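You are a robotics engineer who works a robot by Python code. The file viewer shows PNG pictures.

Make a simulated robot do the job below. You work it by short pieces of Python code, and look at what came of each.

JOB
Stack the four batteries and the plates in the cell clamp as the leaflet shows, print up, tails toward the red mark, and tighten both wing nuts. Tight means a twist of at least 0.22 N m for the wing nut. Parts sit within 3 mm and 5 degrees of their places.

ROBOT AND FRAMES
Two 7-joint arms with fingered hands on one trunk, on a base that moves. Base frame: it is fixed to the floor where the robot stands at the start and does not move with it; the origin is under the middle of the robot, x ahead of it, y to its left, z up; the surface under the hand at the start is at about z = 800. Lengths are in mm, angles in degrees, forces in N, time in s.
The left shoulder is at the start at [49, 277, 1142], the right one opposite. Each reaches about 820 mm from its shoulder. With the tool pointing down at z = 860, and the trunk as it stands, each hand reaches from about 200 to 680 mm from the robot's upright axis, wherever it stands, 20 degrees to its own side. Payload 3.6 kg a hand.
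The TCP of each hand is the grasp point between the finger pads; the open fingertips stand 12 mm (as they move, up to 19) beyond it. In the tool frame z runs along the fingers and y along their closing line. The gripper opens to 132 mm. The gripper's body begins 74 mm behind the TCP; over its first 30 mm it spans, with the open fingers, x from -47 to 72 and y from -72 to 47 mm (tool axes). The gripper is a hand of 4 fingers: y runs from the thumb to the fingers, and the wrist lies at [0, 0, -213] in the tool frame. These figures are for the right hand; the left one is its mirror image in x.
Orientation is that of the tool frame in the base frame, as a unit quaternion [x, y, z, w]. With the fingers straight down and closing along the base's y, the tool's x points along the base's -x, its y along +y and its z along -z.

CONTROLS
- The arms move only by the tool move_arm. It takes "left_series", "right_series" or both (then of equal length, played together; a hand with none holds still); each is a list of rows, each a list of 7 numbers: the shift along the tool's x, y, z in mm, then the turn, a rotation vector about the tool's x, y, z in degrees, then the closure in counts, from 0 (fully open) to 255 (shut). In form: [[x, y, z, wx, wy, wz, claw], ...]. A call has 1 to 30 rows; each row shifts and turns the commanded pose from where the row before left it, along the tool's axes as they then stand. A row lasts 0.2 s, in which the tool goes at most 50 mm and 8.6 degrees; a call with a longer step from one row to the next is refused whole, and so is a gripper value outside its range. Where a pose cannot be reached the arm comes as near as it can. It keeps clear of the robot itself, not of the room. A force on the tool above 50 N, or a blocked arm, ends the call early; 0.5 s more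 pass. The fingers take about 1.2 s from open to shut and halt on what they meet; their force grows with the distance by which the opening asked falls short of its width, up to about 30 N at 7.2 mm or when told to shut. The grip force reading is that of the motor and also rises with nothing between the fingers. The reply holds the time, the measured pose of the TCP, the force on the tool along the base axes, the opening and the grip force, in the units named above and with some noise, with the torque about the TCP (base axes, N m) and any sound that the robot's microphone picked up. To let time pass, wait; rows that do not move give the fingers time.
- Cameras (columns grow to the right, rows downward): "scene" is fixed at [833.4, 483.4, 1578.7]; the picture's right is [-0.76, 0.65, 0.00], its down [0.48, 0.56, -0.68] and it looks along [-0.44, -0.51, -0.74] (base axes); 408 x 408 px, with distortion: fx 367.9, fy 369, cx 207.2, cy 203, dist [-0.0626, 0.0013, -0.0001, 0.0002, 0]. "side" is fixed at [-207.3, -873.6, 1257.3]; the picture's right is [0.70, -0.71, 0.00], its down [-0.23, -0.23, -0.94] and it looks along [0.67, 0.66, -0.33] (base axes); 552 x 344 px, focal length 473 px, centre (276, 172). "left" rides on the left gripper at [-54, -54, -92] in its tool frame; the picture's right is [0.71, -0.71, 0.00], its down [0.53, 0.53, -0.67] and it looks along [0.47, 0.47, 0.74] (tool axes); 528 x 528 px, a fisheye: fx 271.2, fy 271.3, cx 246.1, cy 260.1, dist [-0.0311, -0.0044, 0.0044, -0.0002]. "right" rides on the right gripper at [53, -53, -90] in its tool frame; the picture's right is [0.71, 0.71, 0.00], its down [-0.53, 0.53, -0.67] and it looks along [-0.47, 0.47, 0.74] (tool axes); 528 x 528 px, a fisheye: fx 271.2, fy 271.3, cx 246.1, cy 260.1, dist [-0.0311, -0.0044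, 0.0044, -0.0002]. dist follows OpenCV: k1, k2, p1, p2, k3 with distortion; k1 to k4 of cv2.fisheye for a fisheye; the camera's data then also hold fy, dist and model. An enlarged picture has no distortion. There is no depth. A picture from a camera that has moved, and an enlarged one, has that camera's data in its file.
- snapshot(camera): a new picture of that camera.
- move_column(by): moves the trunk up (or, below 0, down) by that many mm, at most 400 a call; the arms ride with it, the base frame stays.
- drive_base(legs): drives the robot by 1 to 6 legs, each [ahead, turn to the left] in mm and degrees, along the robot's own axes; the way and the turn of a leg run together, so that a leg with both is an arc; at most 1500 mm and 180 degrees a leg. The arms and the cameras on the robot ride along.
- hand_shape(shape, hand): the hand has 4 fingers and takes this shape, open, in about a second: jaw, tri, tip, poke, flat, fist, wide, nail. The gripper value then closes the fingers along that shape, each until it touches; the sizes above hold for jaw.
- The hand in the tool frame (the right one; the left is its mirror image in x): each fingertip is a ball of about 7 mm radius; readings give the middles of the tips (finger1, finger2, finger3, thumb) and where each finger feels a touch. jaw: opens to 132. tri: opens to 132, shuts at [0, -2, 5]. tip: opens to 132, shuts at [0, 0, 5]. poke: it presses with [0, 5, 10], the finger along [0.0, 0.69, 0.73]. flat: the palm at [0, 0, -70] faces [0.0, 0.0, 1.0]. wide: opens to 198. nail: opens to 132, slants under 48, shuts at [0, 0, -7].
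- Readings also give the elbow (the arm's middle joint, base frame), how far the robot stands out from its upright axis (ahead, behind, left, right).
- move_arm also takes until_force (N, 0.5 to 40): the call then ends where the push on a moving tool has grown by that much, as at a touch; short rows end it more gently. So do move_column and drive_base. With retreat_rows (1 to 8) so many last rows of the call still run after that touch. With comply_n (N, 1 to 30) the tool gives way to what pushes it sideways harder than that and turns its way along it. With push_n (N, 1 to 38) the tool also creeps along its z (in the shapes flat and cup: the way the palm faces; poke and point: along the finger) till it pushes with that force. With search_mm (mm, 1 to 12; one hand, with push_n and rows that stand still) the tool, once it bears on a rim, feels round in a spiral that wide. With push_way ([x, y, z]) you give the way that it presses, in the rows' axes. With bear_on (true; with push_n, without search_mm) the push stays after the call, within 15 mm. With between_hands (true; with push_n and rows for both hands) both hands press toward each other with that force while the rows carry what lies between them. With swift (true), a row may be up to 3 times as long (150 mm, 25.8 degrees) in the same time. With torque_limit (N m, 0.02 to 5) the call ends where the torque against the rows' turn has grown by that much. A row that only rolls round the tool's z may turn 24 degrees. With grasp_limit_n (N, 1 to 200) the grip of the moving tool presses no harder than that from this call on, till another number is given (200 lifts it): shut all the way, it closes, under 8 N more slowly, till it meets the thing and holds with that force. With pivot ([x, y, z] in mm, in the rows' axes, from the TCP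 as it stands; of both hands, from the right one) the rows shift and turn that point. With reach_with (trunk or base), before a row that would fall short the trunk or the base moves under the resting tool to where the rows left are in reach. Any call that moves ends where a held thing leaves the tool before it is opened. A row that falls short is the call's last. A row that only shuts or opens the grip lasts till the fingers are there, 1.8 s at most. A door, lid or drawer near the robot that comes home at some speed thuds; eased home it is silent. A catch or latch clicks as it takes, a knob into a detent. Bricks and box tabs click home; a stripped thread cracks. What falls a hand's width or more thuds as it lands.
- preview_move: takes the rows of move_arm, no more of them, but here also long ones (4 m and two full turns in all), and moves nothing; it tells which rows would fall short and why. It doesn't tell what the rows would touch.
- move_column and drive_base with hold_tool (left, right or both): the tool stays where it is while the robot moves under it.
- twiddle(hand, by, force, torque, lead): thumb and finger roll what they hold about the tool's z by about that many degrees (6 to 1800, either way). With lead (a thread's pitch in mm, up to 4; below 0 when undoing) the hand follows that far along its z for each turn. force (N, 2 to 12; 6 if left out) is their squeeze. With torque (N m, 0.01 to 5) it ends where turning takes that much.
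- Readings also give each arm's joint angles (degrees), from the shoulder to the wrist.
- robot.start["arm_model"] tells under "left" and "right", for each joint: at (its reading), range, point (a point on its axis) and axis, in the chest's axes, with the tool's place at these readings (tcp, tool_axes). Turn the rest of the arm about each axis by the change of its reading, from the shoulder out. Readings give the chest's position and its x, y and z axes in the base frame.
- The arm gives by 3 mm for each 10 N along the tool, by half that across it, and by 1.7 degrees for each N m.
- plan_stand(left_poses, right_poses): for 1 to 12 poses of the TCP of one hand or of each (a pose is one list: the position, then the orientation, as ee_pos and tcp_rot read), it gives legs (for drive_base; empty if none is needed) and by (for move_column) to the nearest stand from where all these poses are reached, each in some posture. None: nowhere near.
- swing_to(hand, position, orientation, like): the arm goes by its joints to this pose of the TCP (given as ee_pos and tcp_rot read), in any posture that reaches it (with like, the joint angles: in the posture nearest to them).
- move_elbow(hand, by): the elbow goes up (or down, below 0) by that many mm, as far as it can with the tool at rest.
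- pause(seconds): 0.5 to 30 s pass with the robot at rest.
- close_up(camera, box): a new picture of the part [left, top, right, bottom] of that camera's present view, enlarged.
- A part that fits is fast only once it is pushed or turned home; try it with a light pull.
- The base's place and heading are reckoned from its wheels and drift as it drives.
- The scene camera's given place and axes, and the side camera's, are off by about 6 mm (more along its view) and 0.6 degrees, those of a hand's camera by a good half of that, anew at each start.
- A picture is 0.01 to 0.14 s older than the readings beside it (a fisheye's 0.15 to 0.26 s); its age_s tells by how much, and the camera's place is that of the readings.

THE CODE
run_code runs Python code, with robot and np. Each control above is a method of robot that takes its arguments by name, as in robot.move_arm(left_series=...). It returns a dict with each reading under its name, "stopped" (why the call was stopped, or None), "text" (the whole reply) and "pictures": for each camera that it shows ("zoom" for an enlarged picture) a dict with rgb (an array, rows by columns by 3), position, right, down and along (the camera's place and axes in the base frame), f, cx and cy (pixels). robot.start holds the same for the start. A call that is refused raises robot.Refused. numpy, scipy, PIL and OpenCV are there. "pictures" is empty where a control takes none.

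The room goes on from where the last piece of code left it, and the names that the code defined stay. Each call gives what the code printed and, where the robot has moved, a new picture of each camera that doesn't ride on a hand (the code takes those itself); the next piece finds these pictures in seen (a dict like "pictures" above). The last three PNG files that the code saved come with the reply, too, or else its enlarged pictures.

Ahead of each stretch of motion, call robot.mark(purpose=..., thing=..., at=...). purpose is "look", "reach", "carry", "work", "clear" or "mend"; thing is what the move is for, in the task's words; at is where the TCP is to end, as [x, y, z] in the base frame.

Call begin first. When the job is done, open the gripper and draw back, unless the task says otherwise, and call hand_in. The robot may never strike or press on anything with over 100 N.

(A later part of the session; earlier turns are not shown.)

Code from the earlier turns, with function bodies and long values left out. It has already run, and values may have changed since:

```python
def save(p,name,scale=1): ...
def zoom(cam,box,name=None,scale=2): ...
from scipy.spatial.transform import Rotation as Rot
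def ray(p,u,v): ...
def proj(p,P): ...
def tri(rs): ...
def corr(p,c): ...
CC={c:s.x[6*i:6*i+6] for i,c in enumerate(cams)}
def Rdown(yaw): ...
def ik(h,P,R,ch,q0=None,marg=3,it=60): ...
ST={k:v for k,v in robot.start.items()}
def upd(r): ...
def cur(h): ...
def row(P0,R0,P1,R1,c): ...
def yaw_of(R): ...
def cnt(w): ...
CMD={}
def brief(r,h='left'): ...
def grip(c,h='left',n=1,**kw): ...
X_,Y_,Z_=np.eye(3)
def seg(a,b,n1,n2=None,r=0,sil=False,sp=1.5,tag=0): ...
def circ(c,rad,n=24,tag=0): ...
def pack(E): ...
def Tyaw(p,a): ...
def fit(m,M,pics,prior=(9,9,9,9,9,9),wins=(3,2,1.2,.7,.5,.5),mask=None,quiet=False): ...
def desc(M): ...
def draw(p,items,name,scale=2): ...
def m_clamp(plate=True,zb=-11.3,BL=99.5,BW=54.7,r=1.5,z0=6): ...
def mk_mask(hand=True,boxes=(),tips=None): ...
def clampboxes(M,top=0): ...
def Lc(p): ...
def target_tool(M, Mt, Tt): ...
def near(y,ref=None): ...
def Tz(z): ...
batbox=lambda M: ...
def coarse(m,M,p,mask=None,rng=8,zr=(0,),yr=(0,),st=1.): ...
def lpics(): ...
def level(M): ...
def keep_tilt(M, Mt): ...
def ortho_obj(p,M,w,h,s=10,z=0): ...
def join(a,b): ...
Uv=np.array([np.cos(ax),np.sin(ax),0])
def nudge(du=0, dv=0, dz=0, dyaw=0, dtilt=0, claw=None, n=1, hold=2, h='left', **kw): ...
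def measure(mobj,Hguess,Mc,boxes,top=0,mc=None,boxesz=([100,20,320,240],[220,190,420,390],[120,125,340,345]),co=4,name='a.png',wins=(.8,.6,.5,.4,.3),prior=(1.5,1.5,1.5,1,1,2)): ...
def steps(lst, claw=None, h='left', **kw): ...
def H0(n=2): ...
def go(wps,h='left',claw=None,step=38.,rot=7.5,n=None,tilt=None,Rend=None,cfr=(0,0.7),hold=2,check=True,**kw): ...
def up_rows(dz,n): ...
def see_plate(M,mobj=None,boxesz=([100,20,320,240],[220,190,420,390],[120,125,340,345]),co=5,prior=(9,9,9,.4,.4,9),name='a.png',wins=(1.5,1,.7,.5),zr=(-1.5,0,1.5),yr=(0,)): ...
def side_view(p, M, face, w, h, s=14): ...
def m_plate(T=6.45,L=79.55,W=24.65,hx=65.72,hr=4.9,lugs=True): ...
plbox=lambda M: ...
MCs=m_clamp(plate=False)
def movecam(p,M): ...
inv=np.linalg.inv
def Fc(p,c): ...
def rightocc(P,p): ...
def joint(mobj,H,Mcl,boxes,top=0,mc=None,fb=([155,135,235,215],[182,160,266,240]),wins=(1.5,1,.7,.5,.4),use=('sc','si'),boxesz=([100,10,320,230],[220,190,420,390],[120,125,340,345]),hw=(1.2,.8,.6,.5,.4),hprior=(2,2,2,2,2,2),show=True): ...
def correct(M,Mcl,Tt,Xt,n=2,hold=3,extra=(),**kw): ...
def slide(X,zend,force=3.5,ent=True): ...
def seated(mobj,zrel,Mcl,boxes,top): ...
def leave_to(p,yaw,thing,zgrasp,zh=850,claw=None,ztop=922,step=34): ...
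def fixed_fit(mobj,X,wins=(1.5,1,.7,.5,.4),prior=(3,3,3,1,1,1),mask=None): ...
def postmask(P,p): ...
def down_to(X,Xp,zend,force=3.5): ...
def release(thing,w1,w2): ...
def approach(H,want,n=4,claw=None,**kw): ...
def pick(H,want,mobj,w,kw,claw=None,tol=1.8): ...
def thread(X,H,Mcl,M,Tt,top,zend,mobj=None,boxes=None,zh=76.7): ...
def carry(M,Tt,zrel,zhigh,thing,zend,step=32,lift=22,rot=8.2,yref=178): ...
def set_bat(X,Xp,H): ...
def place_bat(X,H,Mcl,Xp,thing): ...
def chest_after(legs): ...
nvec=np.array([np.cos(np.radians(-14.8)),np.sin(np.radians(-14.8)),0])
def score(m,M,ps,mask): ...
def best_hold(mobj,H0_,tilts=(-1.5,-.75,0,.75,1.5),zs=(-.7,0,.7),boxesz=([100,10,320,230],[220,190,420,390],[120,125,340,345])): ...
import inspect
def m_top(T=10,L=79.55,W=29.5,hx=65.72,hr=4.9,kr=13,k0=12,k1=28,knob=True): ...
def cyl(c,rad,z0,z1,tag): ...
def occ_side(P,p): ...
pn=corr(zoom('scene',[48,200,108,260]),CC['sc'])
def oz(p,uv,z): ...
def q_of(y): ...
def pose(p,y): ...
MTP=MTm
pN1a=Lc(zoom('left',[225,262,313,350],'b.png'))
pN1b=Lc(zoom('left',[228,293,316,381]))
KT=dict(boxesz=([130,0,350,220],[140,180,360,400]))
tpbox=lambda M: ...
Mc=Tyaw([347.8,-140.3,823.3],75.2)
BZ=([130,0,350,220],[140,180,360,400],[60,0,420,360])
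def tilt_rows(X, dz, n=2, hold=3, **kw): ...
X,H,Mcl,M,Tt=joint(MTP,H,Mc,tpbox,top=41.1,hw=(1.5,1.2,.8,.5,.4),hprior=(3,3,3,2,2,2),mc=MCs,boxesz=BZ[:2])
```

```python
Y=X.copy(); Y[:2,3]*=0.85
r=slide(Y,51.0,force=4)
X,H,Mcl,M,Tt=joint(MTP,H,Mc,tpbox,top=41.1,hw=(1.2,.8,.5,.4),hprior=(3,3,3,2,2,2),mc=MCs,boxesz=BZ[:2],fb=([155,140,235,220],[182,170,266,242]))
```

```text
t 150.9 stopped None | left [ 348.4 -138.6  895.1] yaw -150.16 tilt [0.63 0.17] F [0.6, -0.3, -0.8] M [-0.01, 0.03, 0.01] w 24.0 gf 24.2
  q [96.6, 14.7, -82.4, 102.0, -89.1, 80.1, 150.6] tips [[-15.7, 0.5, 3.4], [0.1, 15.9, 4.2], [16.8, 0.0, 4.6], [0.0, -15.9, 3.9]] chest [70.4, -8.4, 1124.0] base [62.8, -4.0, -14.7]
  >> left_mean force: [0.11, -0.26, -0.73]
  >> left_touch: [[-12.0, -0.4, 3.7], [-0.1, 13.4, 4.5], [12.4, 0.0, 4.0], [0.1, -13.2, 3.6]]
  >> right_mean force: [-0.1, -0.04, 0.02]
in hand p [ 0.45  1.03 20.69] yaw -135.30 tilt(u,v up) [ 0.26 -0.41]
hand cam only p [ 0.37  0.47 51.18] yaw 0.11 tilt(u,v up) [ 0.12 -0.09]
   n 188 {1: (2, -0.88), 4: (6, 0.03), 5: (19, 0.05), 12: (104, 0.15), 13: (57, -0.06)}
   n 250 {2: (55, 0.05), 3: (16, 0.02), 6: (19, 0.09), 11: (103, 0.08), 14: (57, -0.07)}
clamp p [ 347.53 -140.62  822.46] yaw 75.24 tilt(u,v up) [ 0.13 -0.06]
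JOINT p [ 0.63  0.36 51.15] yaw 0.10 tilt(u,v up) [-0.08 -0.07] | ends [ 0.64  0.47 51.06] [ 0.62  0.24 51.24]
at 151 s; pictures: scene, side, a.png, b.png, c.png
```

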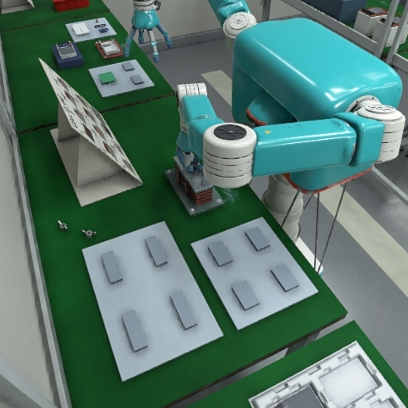

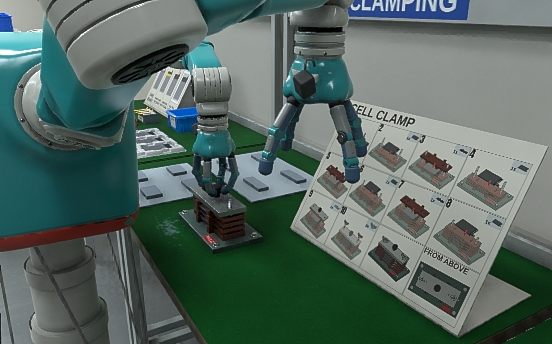

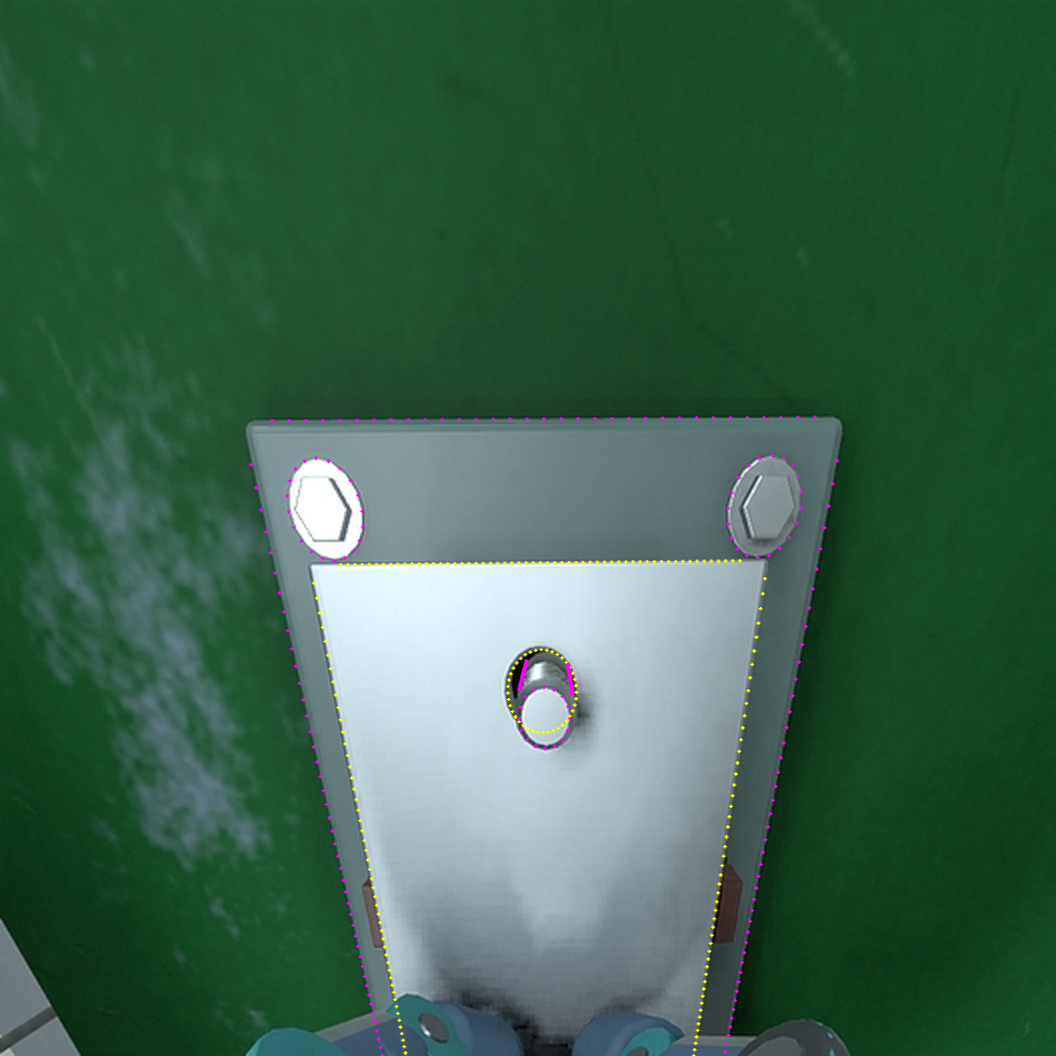

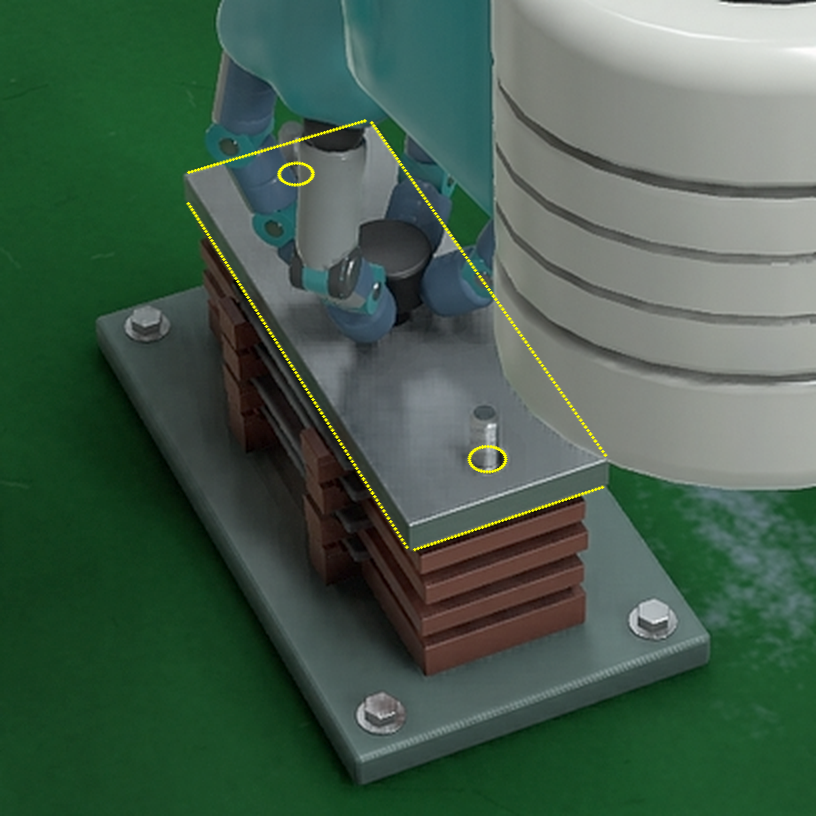

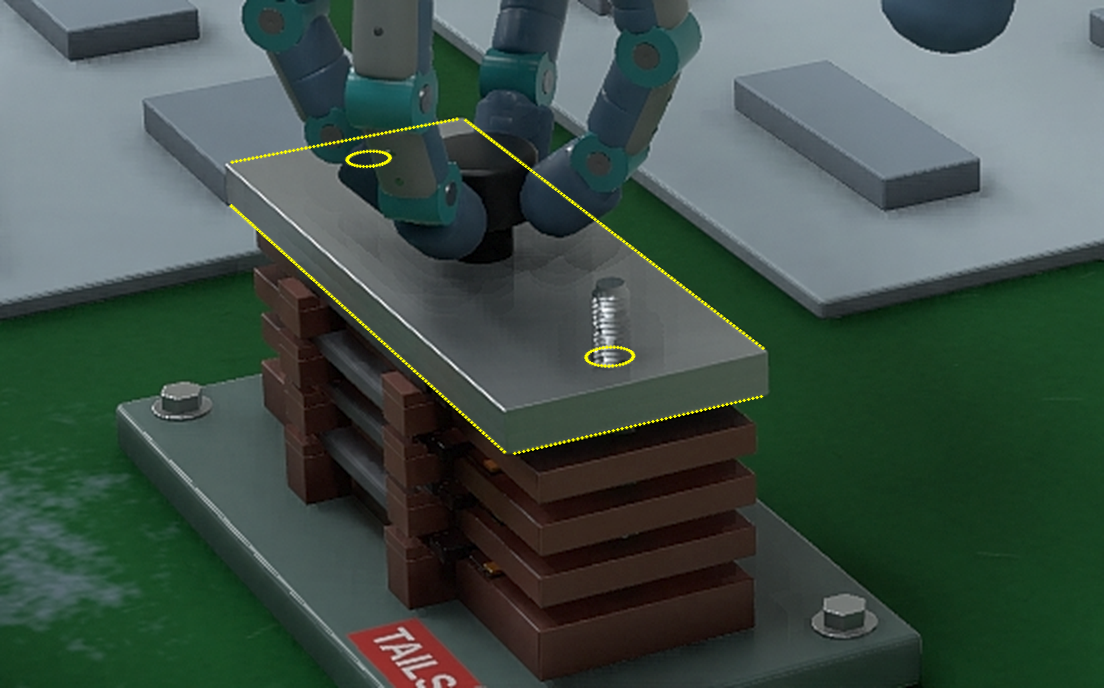

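```python
XT=X.copy()
pa=corr(zoom('scene',[0,40,200,240],'a.png'),CC['sc']); pb=corr(zoom('side',[270,60,552,344],'b.png'),CC['si'])
pc=corr(zoom('scene',[0,150,160,310],'c.png'),CC['sc'])
```

```text
at 151 s; pictures: a.png, b.png, c.png
```

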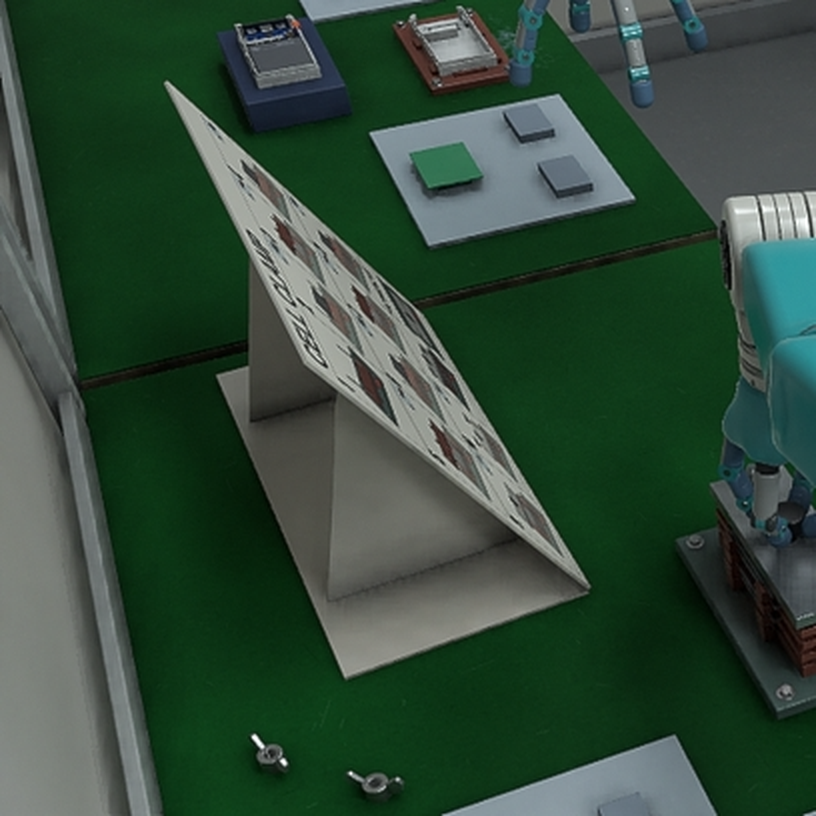

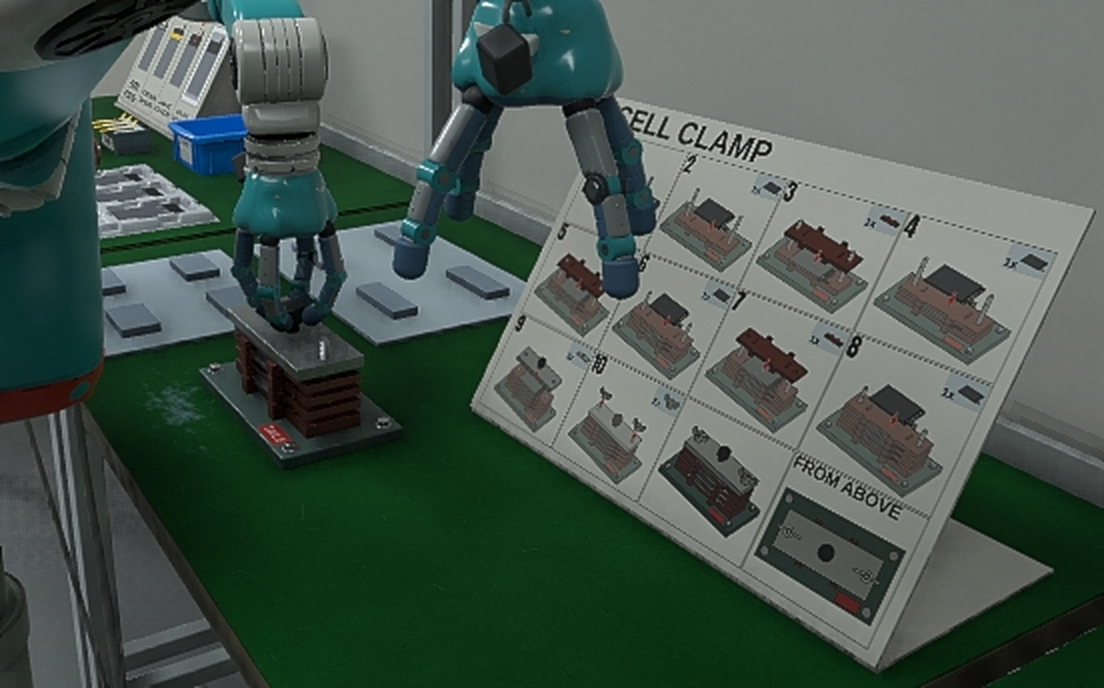

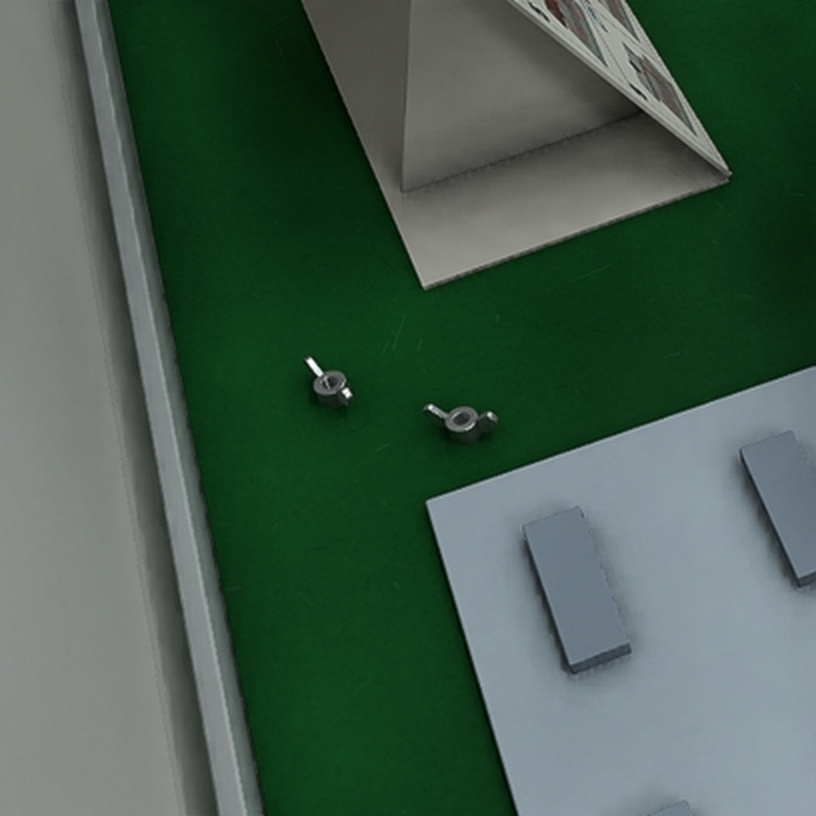

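```python
def un(P): return np.array([P[0]*nvec[0]+P[1]*nvec[1],P[0]*Uv[0]+P[1]*Uv[1],P[2]]).round(1)
Pf,e=tri([ray(pa,166/2,83/2),ray(pb,1094/2,209/2)]); print('far top',Pf,e,un(Pf))
Pn=oz(pa,(304/2,363/2),Pf[2]); print('near top',Pn,un(Pn))
for nm,uv,z in (('near bottom',(590,590),801),('foot',(346,677),801),('rail',(118,550),800),('rail',(160,810),800),('rail top',(104,550),830),('rail top',(150,810),830)):
    P=oz(pa,np.array(uv)/2,z); print(nm,P,un(P))
print('N1',un([675,-179,0]),'N2',un([718,-247.5,0]),'base',un([62.8,-4,0]),'A',un([333,-203,0]),'B',un([367,-76,0]))
CHN=(np.array(ST['chest position']),np.array(ST['chest axes']).T)
def clear_of(B):
    pts=[B@np.array([112,s*136,0,1]) for s in (1,-1)]
    return 217.5-max(p[:2]@nvec[:2] for p in pts)
tg={'N1':[674,-180,813],'N2':[717,-248,813],'N2h':[717,-248,850],'A':[331,-204,885],'Ah':[331,-204,930],'B':[365,-77,885],'Bh':[365,-77,930]}
def test(legs,dz=0):
    ch,B=chest_after(legs); ch=(ch[0]+Z_*dz,ch[1]); out={}
    for k,p in tg.items():
        q,e,el=ik('left',p,Rdown(150),ch,q0=[90,18,-80,60,-85,84,79] if k[0]=='N' else [96,15,-82,110,-89,80,100])
        out[k]=(round(e,1),q[:6].round(0).astype(int).tolist())
    return out,B
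for legs in ([[-45,-30]],[[-48,-34]],[[-52,-38]],[[-55,-42]],[[-58,-46]],[[-40,0],[0,-38]]):
    o,B=test(legs); print(legs,'clear %.1f'%clear_of(B),B[:2,3].round(1),o)
```

```text
far top [ 520.76 -690.85 1062.63] [np.float64(0.7198375996201214), np.float64(0.7198375996203144)] [ 680.  -535.1 1062.6]
near top [ 605.31 -280.28 1062.63] [ 656.8 -116.6 1062.6]
near bottom [ 456.34 -252.74  801.  ] [ 505.8 -128.   801. ]
foot [ 642.6  -289.83  801.  ] [ 695.3 -116.3  801. ]
rail [ 716.55 -530.46  800.  ] [ 828.3 -330.1  800. ]
rail [ 794.08 -260.02  800.  ] [834.2 -48.8 800. ]
rail top [ 729.07 -498.15  830.  ] [ 832.1 -295.7  830. ]
rail top [ 800.4  -235.48  830.  ] [834.  -23.5 830. ]
N1 [698.3  -0.9   0. ] N2 [757.4 -56.1   0. ] base [61.7 12.2  0. ] A [ 373.8 -111.3    0. ] B [374.2  20.1   0. ]
[[-45, -30]] clear 33.9 [24.2 18. ] {'N1': (np.float64(0.0), [76, 43, -81, 51, -87, 75]), 'N2': (np.float64(354.7), [81, 1, -88, 5, -71, 84]), 'N2h': (np.float64(86.1), [86, 3, -82, 5, -78, 84]), 'A': (np.float64(0.0), [90, 36, -84, 110, -90, 78]), 'Ah': (np.float64(0.0), [94, 38, -80, 110, -85, 82]), 'B': (np.float64(0.0), [86, 58, -86, 135, -95, 76]), 'Bh': (np.float64(0.0), [90, 60, -81, 136, -87, 79])}
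[[-48, -34]] clear 32.2 [22.6 20.9] {'N1': (np.float64(0.1), [74, 50, -81, 59, -86, 74]), 'N2': (np.float64(180.0), [80, 18, -85, 7, -76, 79]), 'N2h': (np.float64(18.4), [82, 35, -85, 27, -79, 77]), 'A': (np.float64(0.0), [89, 40, -85, 113, -91, 78]), 'Ah': (np.float64(0.0), [93, 42, -81, 114, -85, 81]), 'B': (np.float64(0.0), [85, 62, -87, 139, -96, 75]), 'Bh': (np.float64(0.0), [89, 65, -81, 139, -87, 79])}
[[-52, -38]] clear 32.1 [20.3 24.3] {'N1': (np.float64(0.2), [72, 58, -81, 65, -86, 73]), 'N2': (np.float64(9.7), [78, 27, -81, 5, -80, 78]), 'N2h': (np.float64(2.5), [81, 31, -79, 11, -83, 81]), 'A': (np.float64(0.0), [88, 45, -85, 117, -91, 77]), 'Ah': (np.float64(0.0), [92, 47, -81, 118, -85, 81]), 'B': (np.float64(0.3), [55, 59, -54, 141, -100, 99]), 'Bh': (np.float64(1.3), [52, 53, -39, 141, -93, 112])}
[[-55, -42]] clear 31.8 [19.1 27.4] {'N1': (np.float64(0.0), [70, 65, -81, 71, -85, 71]), 'N2': (np.float64(0.2), [74, 42, -79, 27, -83, 77]), 'N2h': (np.float64(0.0), [77, 46, -79, 33, -83, 80]), 'A': (np.float64(0.3), [87, 50, -85, 121, -92, 77]), 'Ah': (np.float64(0.0), [91, 52, -81, 121, -86, 81]), 'B': (np.float64(9.3), [41, 53, -38, 141, -102, 112]), 'Bh': (np.float64(12.0), [50, 56, -36, 141, -90, 112])}
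[[-58, -46]] clear 32.2 [18.1 30.5] {'N1': (np.float64(0.1), [67, 71, -82, 76, -84, 69]), 'N2': (np.float64(0.0), [71, 52, -79, 40, -82, 75]), 'N2h': (np.float64(0.0), [74, 56, -79, 45, -82, 79]), 'A': (np.float64(0.0), [86, 54, -85, 124, -92, 76]), 'Ah': (np.float64(0.0), [90, 56, -81, 125, -86, 80]), 'B': (np.float64(19.8), [38, 56, -34, 141, -100, 112]), 'Bh': (np.float64(22.7), [46, 59, -33, 141, -88, 112])}
[[-40, 0], [0, -38]] clear 23.8 [24.1  6.2] {'N1': (np.float64(0.2), [71, 61, -81, 71, -86, 72]), 'N2': (np.float64(0.1), [76, 38, -79, 26, -84, 77]), 'N2h': (np.float64(0.1), [78, 43, -79, 33, -84, 80]), 'A': (np.float64(0.0), [88, 47, -85, 121, -92, 77]), 'Ah': (np.float64(0.0), [92, 49, -81, 122, -86, 81]), 'B': (np.float64(11.0), [43, 52, -41, 141, -102, 112]), 'Bh': (np.float64(13.7), [52, 54, -38, 141, -90, 112])}
at 151 s; pictures: none, as the robot has not moved
```

```python
def path_clear(legs):
    x,y,h=ST['robot x, y, heading']; B=Tyaw([x,y,0],h); c=999
    for d,t in legs:
        for i in range(20): B=B@Tyaw([0,0,0],t/40)@Tyaw([d/20,0,0],t/40); c=min(c,clear_of(B))
    return c
def q4s(legs,dz=0):
    ch,B=chest_after(legs); ch=(ch[0]+Z_*dz,ch[1]); o=[]
    for k,q0 in (('N2',[74,45,-79,40,-83,77,60]),('Bh',[89,65,-81,130,-87,79,100])):
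        q,e,el=ik('left',tg[k],Rdown(150),ch,q0=q0,marg=0.5); o.append((round(q[3]),round(e,1),q[:6].round(0).astype(int).tolist()))
    return o,B
for legs,dz in (([[-55,-42]],0),([[-55,-42]],80),([[-58,-46]],80),([[-58,-50]],100),([[-45,-55],[-50,0]],0),([[-45,-60],[-90,0]],0),([[-45,-60],[-110,0]],0),([[-45,-65],[-130,0]],0),([[-45,-70],[-150,0]],0),([[-45,-60],[-110,0]],50),([[-45,-55],[-50,0]],80)):
    o,B=q4s(legs,dz); print(legs,dz,'clear %.0f'%path_clear(legs),un(np.r_[B[:2,3],0])[:2],o)
for k in ST:
    if 'stands' in k: print(k,ST[k])
```

```text
[[-55, -42]] 0 clear 28 [11.5 31.4] [(27, np.float64(0.1), [74, 42, -78, 27, -83, 77]), (144, np.float64(3.4), [47, 54, -33, 144, -92, 114])]
[[-55, -42]] 80 clear 28 [11.5 31.4] [(6, np.float64(20.3), [69, 29, -85, 6, -74, 71]), (143, np.float64(0.0), [77, 69, -90, 143, -105, 73])]
[[-58, -46]] 80 clear 27 [ 9.7 34.1] [(11, np.float64(0.6), [67, 36, -77, 11, -81, 71]), (144, np.float64(5.0), [28, 51, -33, 144, -113, 114])]
[[-58, -50]] 100 clear 24 [10.8 35.8] [(30, np.float64(0.2), [61, 48, -77, 30, -82, 66]), (144, np.float64(12.3), [117, 55, -146, 144, -116, 34])]
[[-45, -55], [-50, 0]] 0 clear 13 [-5.5 73. ] [(44, np.float64(0.0), [66, 62, -77, 44, -81, 74]), (144, np.float64(15.2), [37, 62, -22, 144, -89, 114])]
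[[-45, -60], [-90, 0]] 0 clear 10 [-20.7 111.5] [(35, np.float64(0.0), [66, 61, -76, 35, -79, 75]), (144, np.float64(3.4), [34, 63, -18, 144, -91, 114])]
[[-45, -60], [-110, 0]] 0 clear 10 [-30.7 128.8] [(11, np.float64(2.5), [69, 49, -77, 11, -78, 78]), (142, np.float64(0.1), [84, 88, -82, 142, -86, 76])]
[[-45, -65], [-130, 0]] 0 clear 8 [-29.4 152.8] [(24, np.float64(0.1), [65, 59, -76, 24, -78, 77]), (143, np.float64(0.2), [83, 91, -82, 143, -86, 75])]
[[-45, -70], [-150, 0]] 0 clear 6 [-24.5 177.2] [(34, np.float64(0.0), [61, 68, -75, 34, -76, 74]), (144, np.float64(0.3), [58, 91, -54, 144, -86, 83])]
[[-45, -60], [-110, 0]] 50 clear 10 [-30.7 128.8] [(29, np.float64(15.8), [64, 56, -83, 29, -73, 68]), (141, np.float64(0.2), [78, 84, -87, 141, -97, 72])]
[[-45, -55], [-50, 0]] 80 clear 13 [-5.5 73. ] [(26, np.float64(0.1), [61, 50, -76, 26, -80, 69]), (144, np.float64(6.3), [21, 54, -25, 144, -112, 114])]
stands out [419.0, 259.0, 346.0, 645.0]
at 151 s; pictures: none, as the robot has not moved
```

```python
def R2(p,uv,s=2): return ray(p,uv[0]/s,uv[1]/s)
dO=np.array([-1.5,-2.2,0.3])  # fixed frame -> hand frame at the top plate
def sh(r,d): return (r[0]+d,r[1])
c,e=tri([R2(pN1a,(527,512)),sh(R2(pn,(558,442)),dO)]); print('hub top',c,e)
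for z in (810,811,812,813):
    a=oz(pN1a,(430/2,512/2),z); b=oz(pN1a,(624/2,505/2),z); f=oz(pN1a,(523/2,449/2),z); k=oz(pN1a,(528/2,574/2),z); bt=oz(pN1a,(522/2,347/2),800.3)
    print(z,'dia',np.linalg.norm(a-b).round(2),np.linalg.norm(f-k).round(2),'front top',f[:2].round(1),'front bottom',bt[:2].round(1),'bore',np.linalg.norm(oz(pN1a,(476/2,515/2),z)-oz(pN1a,(583/2,513/2),z)).round(2))
save(pN1b,'a.png',2)
# wing outline on the vertical plane through the hub
def onplane(p,uv,c,hd,off=0):
    o,d=R2(p,uv); w=np.array([np.cos(np.radians(hd)),np.sin(np.radians(hd)),0]); n=np.cross(Z_,w); P=o+d*((c-o)@n+off)/(d@n); return np.array([(P-c)@w,P[2]]).round(1)
c0=oz(pN1a,(527/2,512/2),811.5)
for hd in (129,131.5,134):
    print(hd,[onplane(pN1a,uv,c0,hd,-1.5) for uv in ((455,392),(385,385),(345,447),(360,482),(385,505),(465,470))],[onplane(pN1a,uv,c0,hd,-1.5) for uv in ((610,540),(685,630),(712,635),(724,605),(680,520))])
```

```text
hub top [ 673.16 -183.28  809.52] [np.float64(0.0882863563470954), np.float64(0.08828635634678673)]
810 dia 16.8 17.35 front top [ 674.8 -174.2] front bottom [ 675.7 -172.4] bore 9.29
811 dia 16.7 17.25 front top [ 675. -173.] front bottom [ 675.7 -172.4] bore 9.23
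812 dia 16.6 17.14 front top [ 675.2 -171.8] front bottom [ 675.7 -172.4] bore 9.18
813 dia 16.5 17.04 front top [ 675.4 -170.6] front bottom [ 675.7 -172.4] bore 9.12
129 [array([  8.6, 803.4]), array([ 16.3, 806.5]), array([ 20.8, 815.4]), array([ 19.3, 818.3]), array([ 16.8, 819.5]), array([  8. , 811.7])] [array([ -8. , 811.8]), array([-15.8, 817.9]), array([-19. , 817.1]), array([-21., 813.]), array([-16.9, 805.5])]
131.5 [array([  8.2, 803. ]), array([ 15.7, 805.7]), array([ 20.1, 814.5]), array([ 18.6, 817.5]), array([ 16.2, 818.8]), array([  7.7, 811.3])] [array([ -7.8, 812.1]), array([-15.2, 818.6]), array([-18.3, 817.9]), array([-20.2, 813.9]), array([-16.2, 806.3])]
134 [array([  7.9, 802.6]), array([ 15.2, 805. ]), array([ 19.4, 813.6]), array([ 18. , 816.7]), array([ 15.6, 818.1]), array([  7.3, 811. ])] [array([ -7.6, 812.5]), array([-14.7, 819.2]), array([-17.6, 818.6]), array([-19.4, 814.8]), array([-15.7, 807. ])]
at 151 s; pictures: a.png
```

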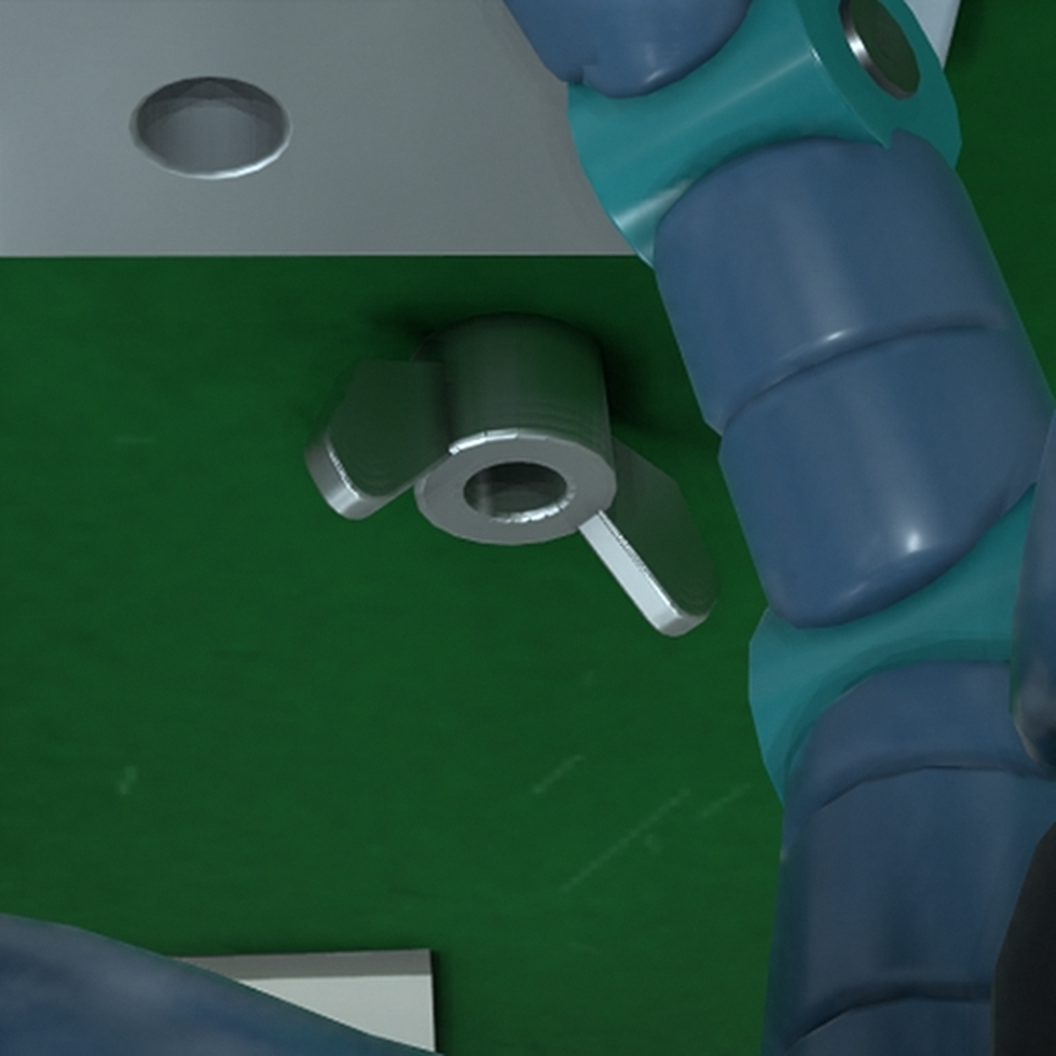

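```python
def m_nut(rh=8.5,h=11.,rb=4.55,t=1.5):
    E=[]
    for a in np.arange(48)*2*np.pi/48:
        e=np.array([np.cos(a),np.sin(a),0]); tt=np.array([-np.sin(a),np.cos(a),0])
        if abs(e[1])>0.3:
            E.append((rh*e+h*Z_,tt,Z_,e,0,False,1)); E.append((rh*e,tt,-Z_,e,0,True,3))
    E+=circ((0,0,h),rb,28,tag=2)
    for s in (1,-1): E+=seg((0,0,1),(0,0,h-1),X_,-X_,s*rh,False,sp=1,tag=4)
    O=[(8.6,3.1),(16,6),(20.2,14),(18.6,17.4),(15.7,18.6),(8.6,11.7)]
    for s in (1,-1):
        for (a,b) in zip(O[:-1],O[1:]):
            d=np.array(b)-a; n=np.array([s*d[1],0,-d[0]])/np.linalg.norm(d)
            for y in (1,-1): E+=seg((s*a[0],y*t,a[1]),(s*b[0],y*t,b[1]),y*Y_,n,0,True,sp=.8,tag=5 if s>0 else 6)
    return pack(E)
MN=m_nut()
N1h=fit(MN,Tyaw([c0[0],c0[1],800.4],131.5),[pN1a],wins=(1.5,1,.7,.5,.4),prior=(3,3,1,.5,.5,6)); print(desc(N1h)); draw(pN1a,[(MN,N1h,(255,255,0))],'a.png')
N1f=fit(MN,Tyaw([675,-179.5,800],131.5),[pn],wins=(2,1.5,1,.7,.5),prior=(3,3,.05,.05,.05,6)); N2f=fit(MN,Tyaw([718.1,-248,800],99),[pn],wins=(2,1.5,1,.7,.5),prior=(3,3,.05,.05,.05,6)); print(desc(N1f),desc(N2f))
draw(pn,[(MN,N1f,(255,255,0)),(MN,N2f,(255,255,0))],'b.png')
PIV=44.
def chest_after(legs,fr=1):
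    x,y,h=ST['robot x, y, heading']; A=Tyaw([x,y,0],h); B=A@Tyaw([PIV,0,0],0)
    for d,t in legs:
        for i in range(20): B=B@Tyaw([0,0,0],fr*t/40)@Tyaw([fr*d/20,0,0],fr*t/40)
    B=B@Tyaw([-PIV,0,0],0); D=B@inv(A); return (D[:3,:3]@CHN[0]+D[:3,3],D[:3,:3]@CHN[1]),B
for legs in ([[-55,-42]],[[-56,-44]],[[-58,-46]],[[-52,-46]],[[-56,-48]]):
    o,B=q4s(legs); print(legs,'clear %.0f'%min(clear_of(chest_after(legs,f)[1]) for f in np.linspace(0,1,11)),un(np.r_[B[:2,3],0])[:2],o)
ch,B=chest_after([[-56,-45]])
for nm,p,y in (('mid',[560,-150,925],234),('cl',[348,-140,925],210),('N2',[716,-249,813],234),('N1',[673,-181,813],266.5),('N1',[673,-181,813],176.5),('A',tg['A'],234),('B',tg['B'],176.5)):
    q,e,el=ik('left',p,Rdown(y),ch,q0=[80,50,-80,70,-85,75,100],marg=0.5); print(nm,y,q.round(0),round(e,1),el.round(0))
q,e,el=ik('left',[560,-150,925],Rdown(234),CHN,q0=ST['left_joint angles']); print(q.round(0),e)
```

```text
n 159 mad 0.14 {1: (38, -0.02), 2: (28, -0.19), 3: (16, 0.05), 4: (11, 0.13), 5: (30, -0.01), 6: (36, 0.27)}
p [ 673.54 -181.54  800.18] yaw 132.43 tilt(u,v up) [ 0.19 -0.09]
   n 173 mad 0.22 {1: (38, 0.01), 2: (28, -0.23), 3: (18, -0.41), 4: (15, 0.01), 5: (35, 0.2), 6: (39, 0.27)}
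   n 170 mad 0.15 {1: (38, 0.02), 2: (28, -0.22), 3: (18, -0.01), 4: (18, -0.03), 5: (37, 0.36), 6: (31, 0.02)}
p [ 675.15 -179.    800.  ] yaw 132.72 tilt(u,v up) [-0. -0.] p [ 718.07 -247.97  800.  ] yaw 99.54 tilt(u,v up) [ 0. -0.]
[[-55, -42]] clear 21 [22.7 60.8] [(20, np.float64(0.1), [76, 35, -78, 20, -84, 78]), (142, np.float64(0.0), [89, 67, -81, 142, -87, 78])]
[[-56, -44]] clear 19 [23.3 63.1] [(32, np.float64(0.2), [74, 43, -79, 32, -84, 77]), (144, np.float64(0.3), [75, 67, -66, 144, -88, 88])]
[[-58, -46]] clear 19 [23.1 65.8] [(38, np.float64(0.1), [73, 48, -79, 38, -84, 76]), (144, np.float64(1.9), [50, 52, -36, 144, -92, 114])]
[[-52, -46]] clear 13 [28.5 63.5] [(43, np.float64(0.1), [72, 50, -79, 43, -84, 76]), (144, np.float64(5.1), [50, 52, -37, 144, -92, 114])]
[[-56, -48]] clear 15 [26.5 66.9] [(46, np.float64(0.3), [71, 54, -79, 46, -84, 75]), (144, np.float64(8.9), [49, 53, -35, 144, -91, 114])]
mid 234 [ 81.  79. -81. 109. -83.  79. 160.] 0.0 [ 610.  130. 1190.]
cl 210 [ 133.   47. -132.  132.  -69.   38.  171.] 0.1 [ 477.   -2. 1358.]
N2 234 [ 74.  46. -81.  36. -81.  75. 117.] 0.1 [ 564.  -12. 1094.]
N1 266.5 [ 71.  66. -84.  75. -85.  70. 169.] 0.1 [ 607.   83. 1124.]
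N1 176.5 [ 70.  66. -82.  75. -86.  70.  79.] 0.0 [ 607.   85. 1120.]
A 234 [  44.   28.  -34.  115. -120.  114.  172.] 53.8 [504.  18. 938.]
B 176.5 [ 64.  64. -65. 144. -99.  90. 148.] 0.3 [ 605.   84. 1101.]
[ 96.  15. -81.  59. -83.  85. 131.] 0.007178723958805687
at 151 s; pictures: a.png, b.png
```

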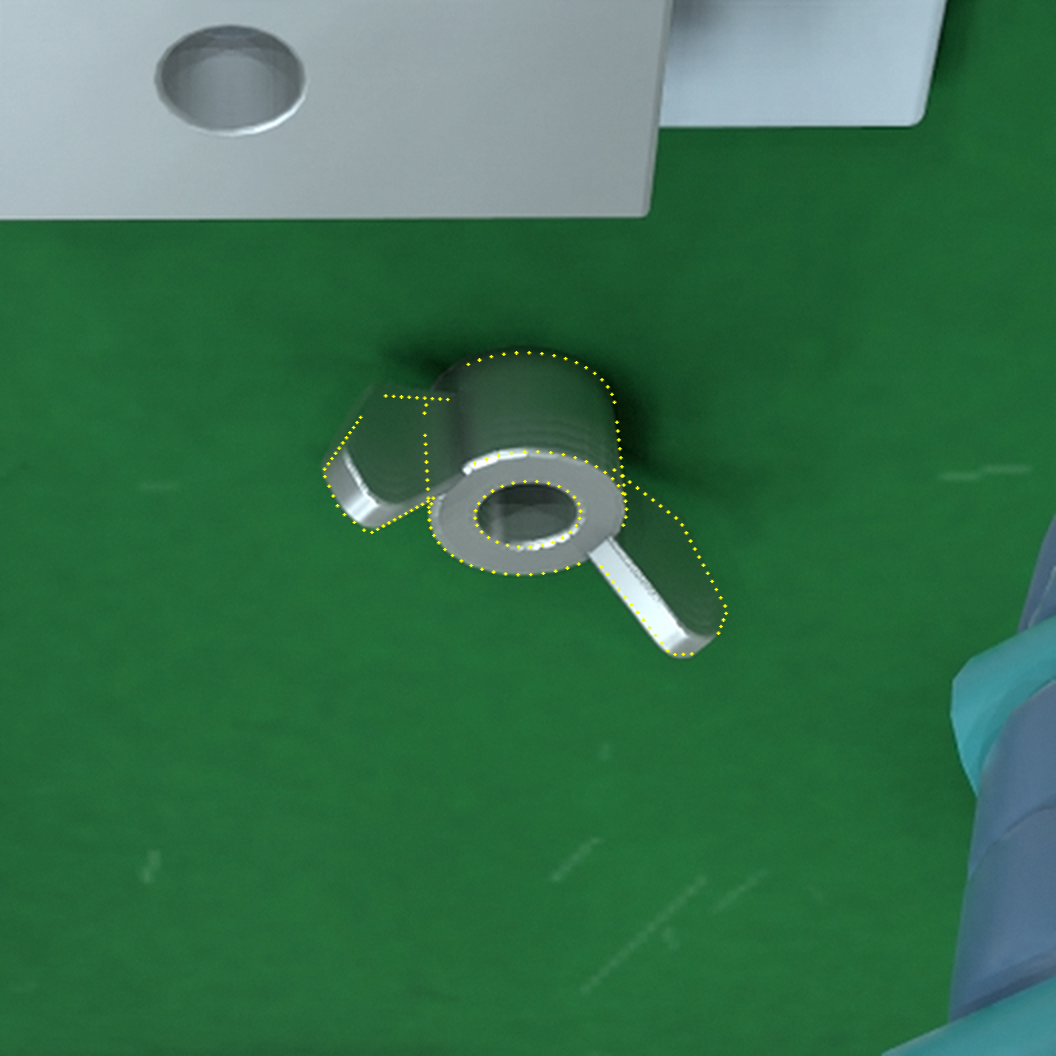

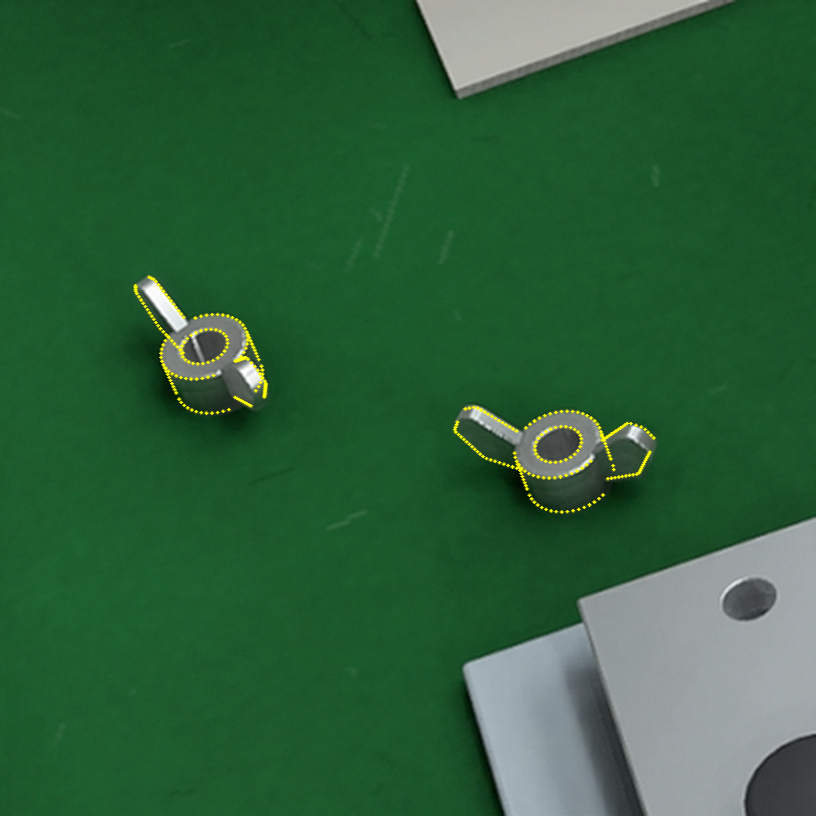

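```python
MN=m_nut(h=11.3,rb=4.45,t=1.35)
pr=corr(zoom('scene',[208,0,408,200],'a.png'),CC['sc'])
prr=robot.snapshot(camera='right')['pictures']['right']; save(prr,'b.png',2)
ch,B=chest_after([[-56,-45]]); x,y,h=ST['robot x, y, heading']; D=B@inv(Tyaw([x,y,0],h))
for k in ('right_elbow','right_ee_pos'):
    for f in (0,.5,1):
        Bf=chest_after([[-56,-45]],f)[1]; P=(Bf@inv(Tyaw([x,y,0],h))@np.r_[ST[k],1])[:3]; print(k,f,P.round(0),un(P),'floor px',(proj(pr,[P[0],P[1],0])*2).round(0),'px',(proj(pr,P)*2).round(0))
```

```text
right_elbow 0 [ -51. -564. 1257.] [  94.4 -558.9 1257.1] floor px [[-14. 879.]] px [[ -11. -137.]]
right_elbow 0.5 [-275. -450. 1257.] [-150.6 -505.6 1257.1] floor px [[152. 851.]] px [[ 280. -153.]]
right_elbow 1 [-437. -260. 1257.] [-356.6 -362.6 1257.1] floor px [[323. 872.]] px [[ 587. -138.]]
right_ee_pos 0 [ 231. -504. 1070.] [ 351.8 -428.9 1070. ] floor px [[-146. 1007.]] px [[-234.  214.]]
right_ee_pos 0.5 [   9. -503. 1070.] [ 137. -484. 1070.] floor px [[-19. 925.]] px [[-20. 143.]]
right_ee_pos 1 [-195. -417. 1070.] [ -82.6 -452.8 1070. ] floor px [[129. 890.]] px [[217. 115.]]
at 151 s; pictures: a.png, b.png
```

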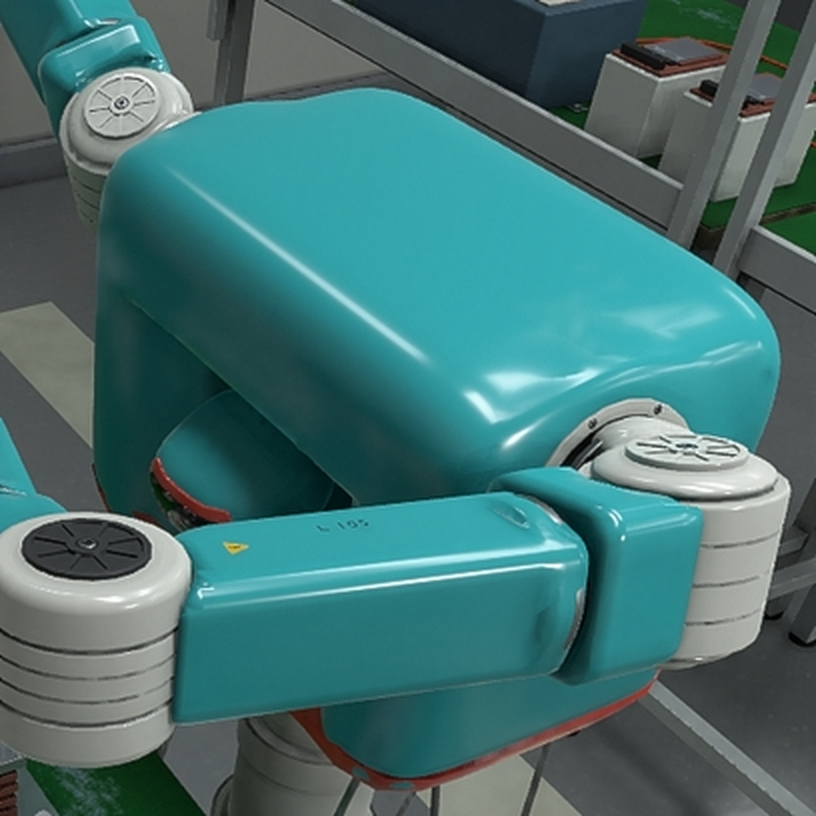

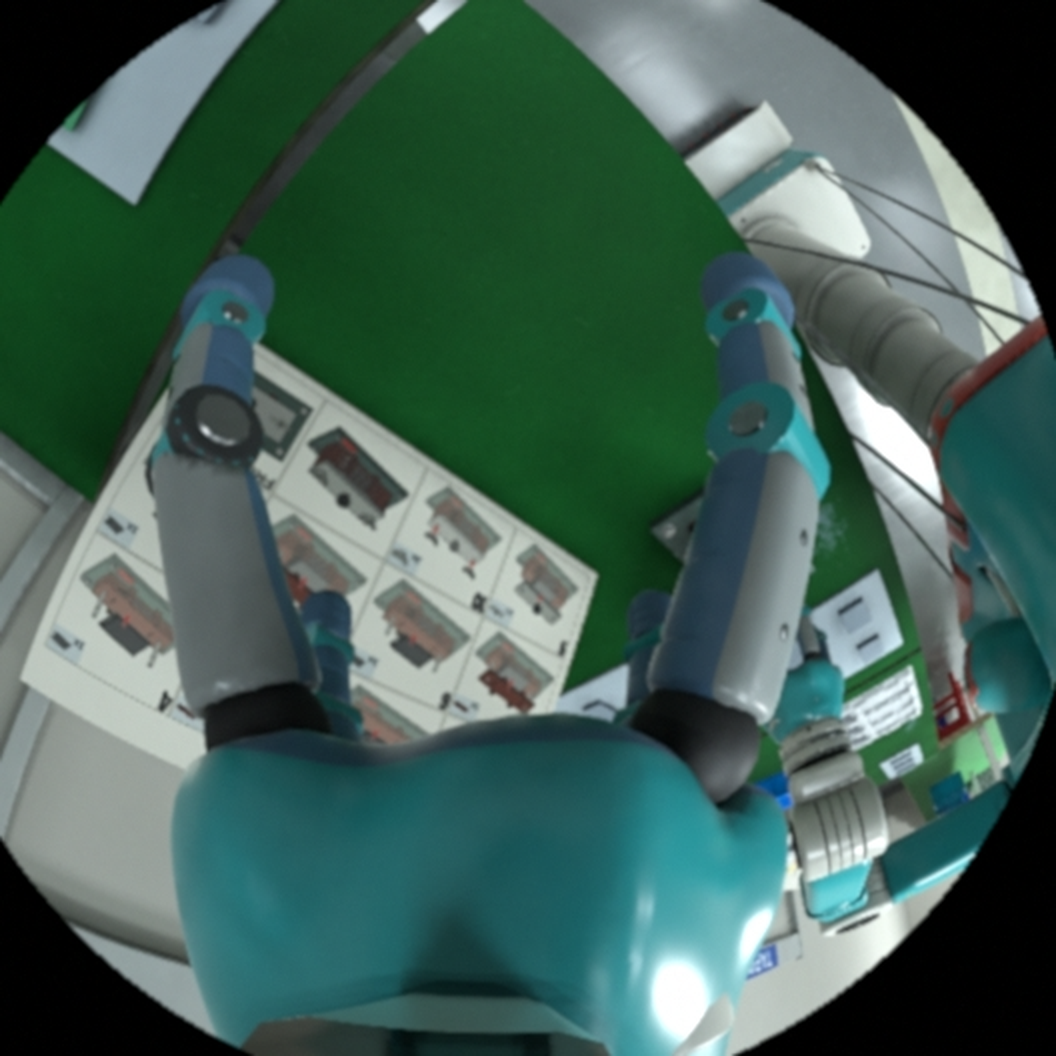

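```python
for nm,uv,z in (('foot',(800,642),0),('rail a',(680,215),800),('rail b',(280,15),800),('rail c',(745,265),800),('post top',(690,245),780),('box',(545,105),800),('box2',(545,5),950)):
    print(nm,un(oz(pr,np.array(uv)/2,z)))
```

```text
foot [-1396.2  -452.8     0. ]
rail a [-845.  -548.3  800. ]
rail b [ -786.7 -1354.7   800. ]
rail c [-818.3 -414.6  800. ]
post top [-834.9 -510.8  780. ]
box [-925.3 -894.6  800. ]
box2 [-836.8 -853.8  950. ]
at 151 s; pictures: none, as the robot has not moved
```

```python
P,R=cur('left'); y0=near(yaw_of(R),210); CMD['left']['yaw']=y0
robot.mark(purpose='clear',thing='top plate',at=[float(P[0]),float(P[1]),925])
steps([(0,0,0,0,0,cnt(36)),(0,0,0,0,0,cnt(48))])
P,R=cur('left')
robot.mark(purpose='reach',thing='first wing nut',at=[716,-249,814])
go([((P[0],P[1],P[2]+16),y0),((P[0]+6,P[1],P[2]+36),y0),((P[0]+50,P[1]-2,938),y0+3),((575,-150,920),226)],tilt=0,step=36,claw=cnt(52),hold=0)
r=upd(robot.drive_base(legs=[[-56,-45]],hold_tool='left')); brief(r); print(r['text'][:600])
```

```text
t 152.6 stopped None | left [ 346.5 -138.   893.3] yaw -150.16 tilt [0.63 0.17] F [0.0, 0.6, 0.2] M [-0.03, 0.01, -0.02] w 46.9 gf 0.1
  q [96.6, 14.7, -82.5, 102.1, -89.2, 80.1, 150.7] tips [[-31.4, -0.1, 5.1], [0.2, 31.4, 5.2], [30.6, 0.5, 4.5], [-0.4, -31.2, 5.2]] chest [70.3, -8.3, 1124.0] base [62.8, -4.0, -14.7]
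  >> left_mean force: [0.0, -0.2, 0.4]
  >> right_mean force: [0.1, -0.26, 0.05]
t 154.9 stopped None | left [ 576.3 -151.2  920.5] yaw -134.05 tilt [-0.45 -0.19] F [-0.2, 0.1, 0.0] M [0.0, 0.01, -0.05] w 50.5 gf 0.1
  q [95.9, 13.5, -80.3, 52.6, -83.0, 85.3, 118.1] tips [[-32.0, -0.2, 4.4], [-0.2, 31.8, 5.3], [32.7, -0.6, 4.7], [0.1, -32.6, 4.9]] chest [70.5, -8.1, 1124.0] base [62.8, -4.0, -14.7]
t 162.0 stopped None | left [ 578.5 -148.5  919.5] yaw -133.43 tilt [-0.04 -0.11] F [-0.2, -0.6, -0.1] M [-0.02, -0.02, -0.01] w 50.5 gf 0.0
  q [80.1, 80.1, -80.4, 109.7, -83.6, 78.1, 151.5] tips [[-32.0, -0.2, 4.4], [-0.2, 31.8, 5.3], [32.7, -0.6, 4.7], [0.1, -32.6, 4.9]] chest [54.5, 36.9, 1123.8] base [50.6, 44.5, -59.2]
time_s: 162.0
left_ee_pos: [578.5, -148.5, 919.5]
left_tcp_rot: [0.929, -0.37, 0.0, 0.001]
left_force: [-0.2, -0.6, -0.1]
left_moment: [-0.02, -0.02, -0.01]
left_grip_width: 50.5
left_gripper_force: 0.0
left_shape: jaw
left_fingertips: [[-32.0, -0.2, 4.4], [-0.2, 31.8, 5.3], [32.7, -0.6, 4.7], [0.1, -32.6, 4.9]]
left_joint angles: [80.1, 80.1, -80.4, 109.7, -83.6, 78.1, 151.5]
left_elbow: [624.9, 134.7, 1190.5]
right_ee_pos: [-209.9, -449.7, 1070.3]
right_tcp_rot: [0.494, 0.87, 0.001, -0.002]
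right_force: [0.1, -0.1, -0.1]
right_moment: [0.0, 0.0, -0.01]
right_grip_width: 131.8
right_gripper_f
at 162 s; pictures: scene, side
```

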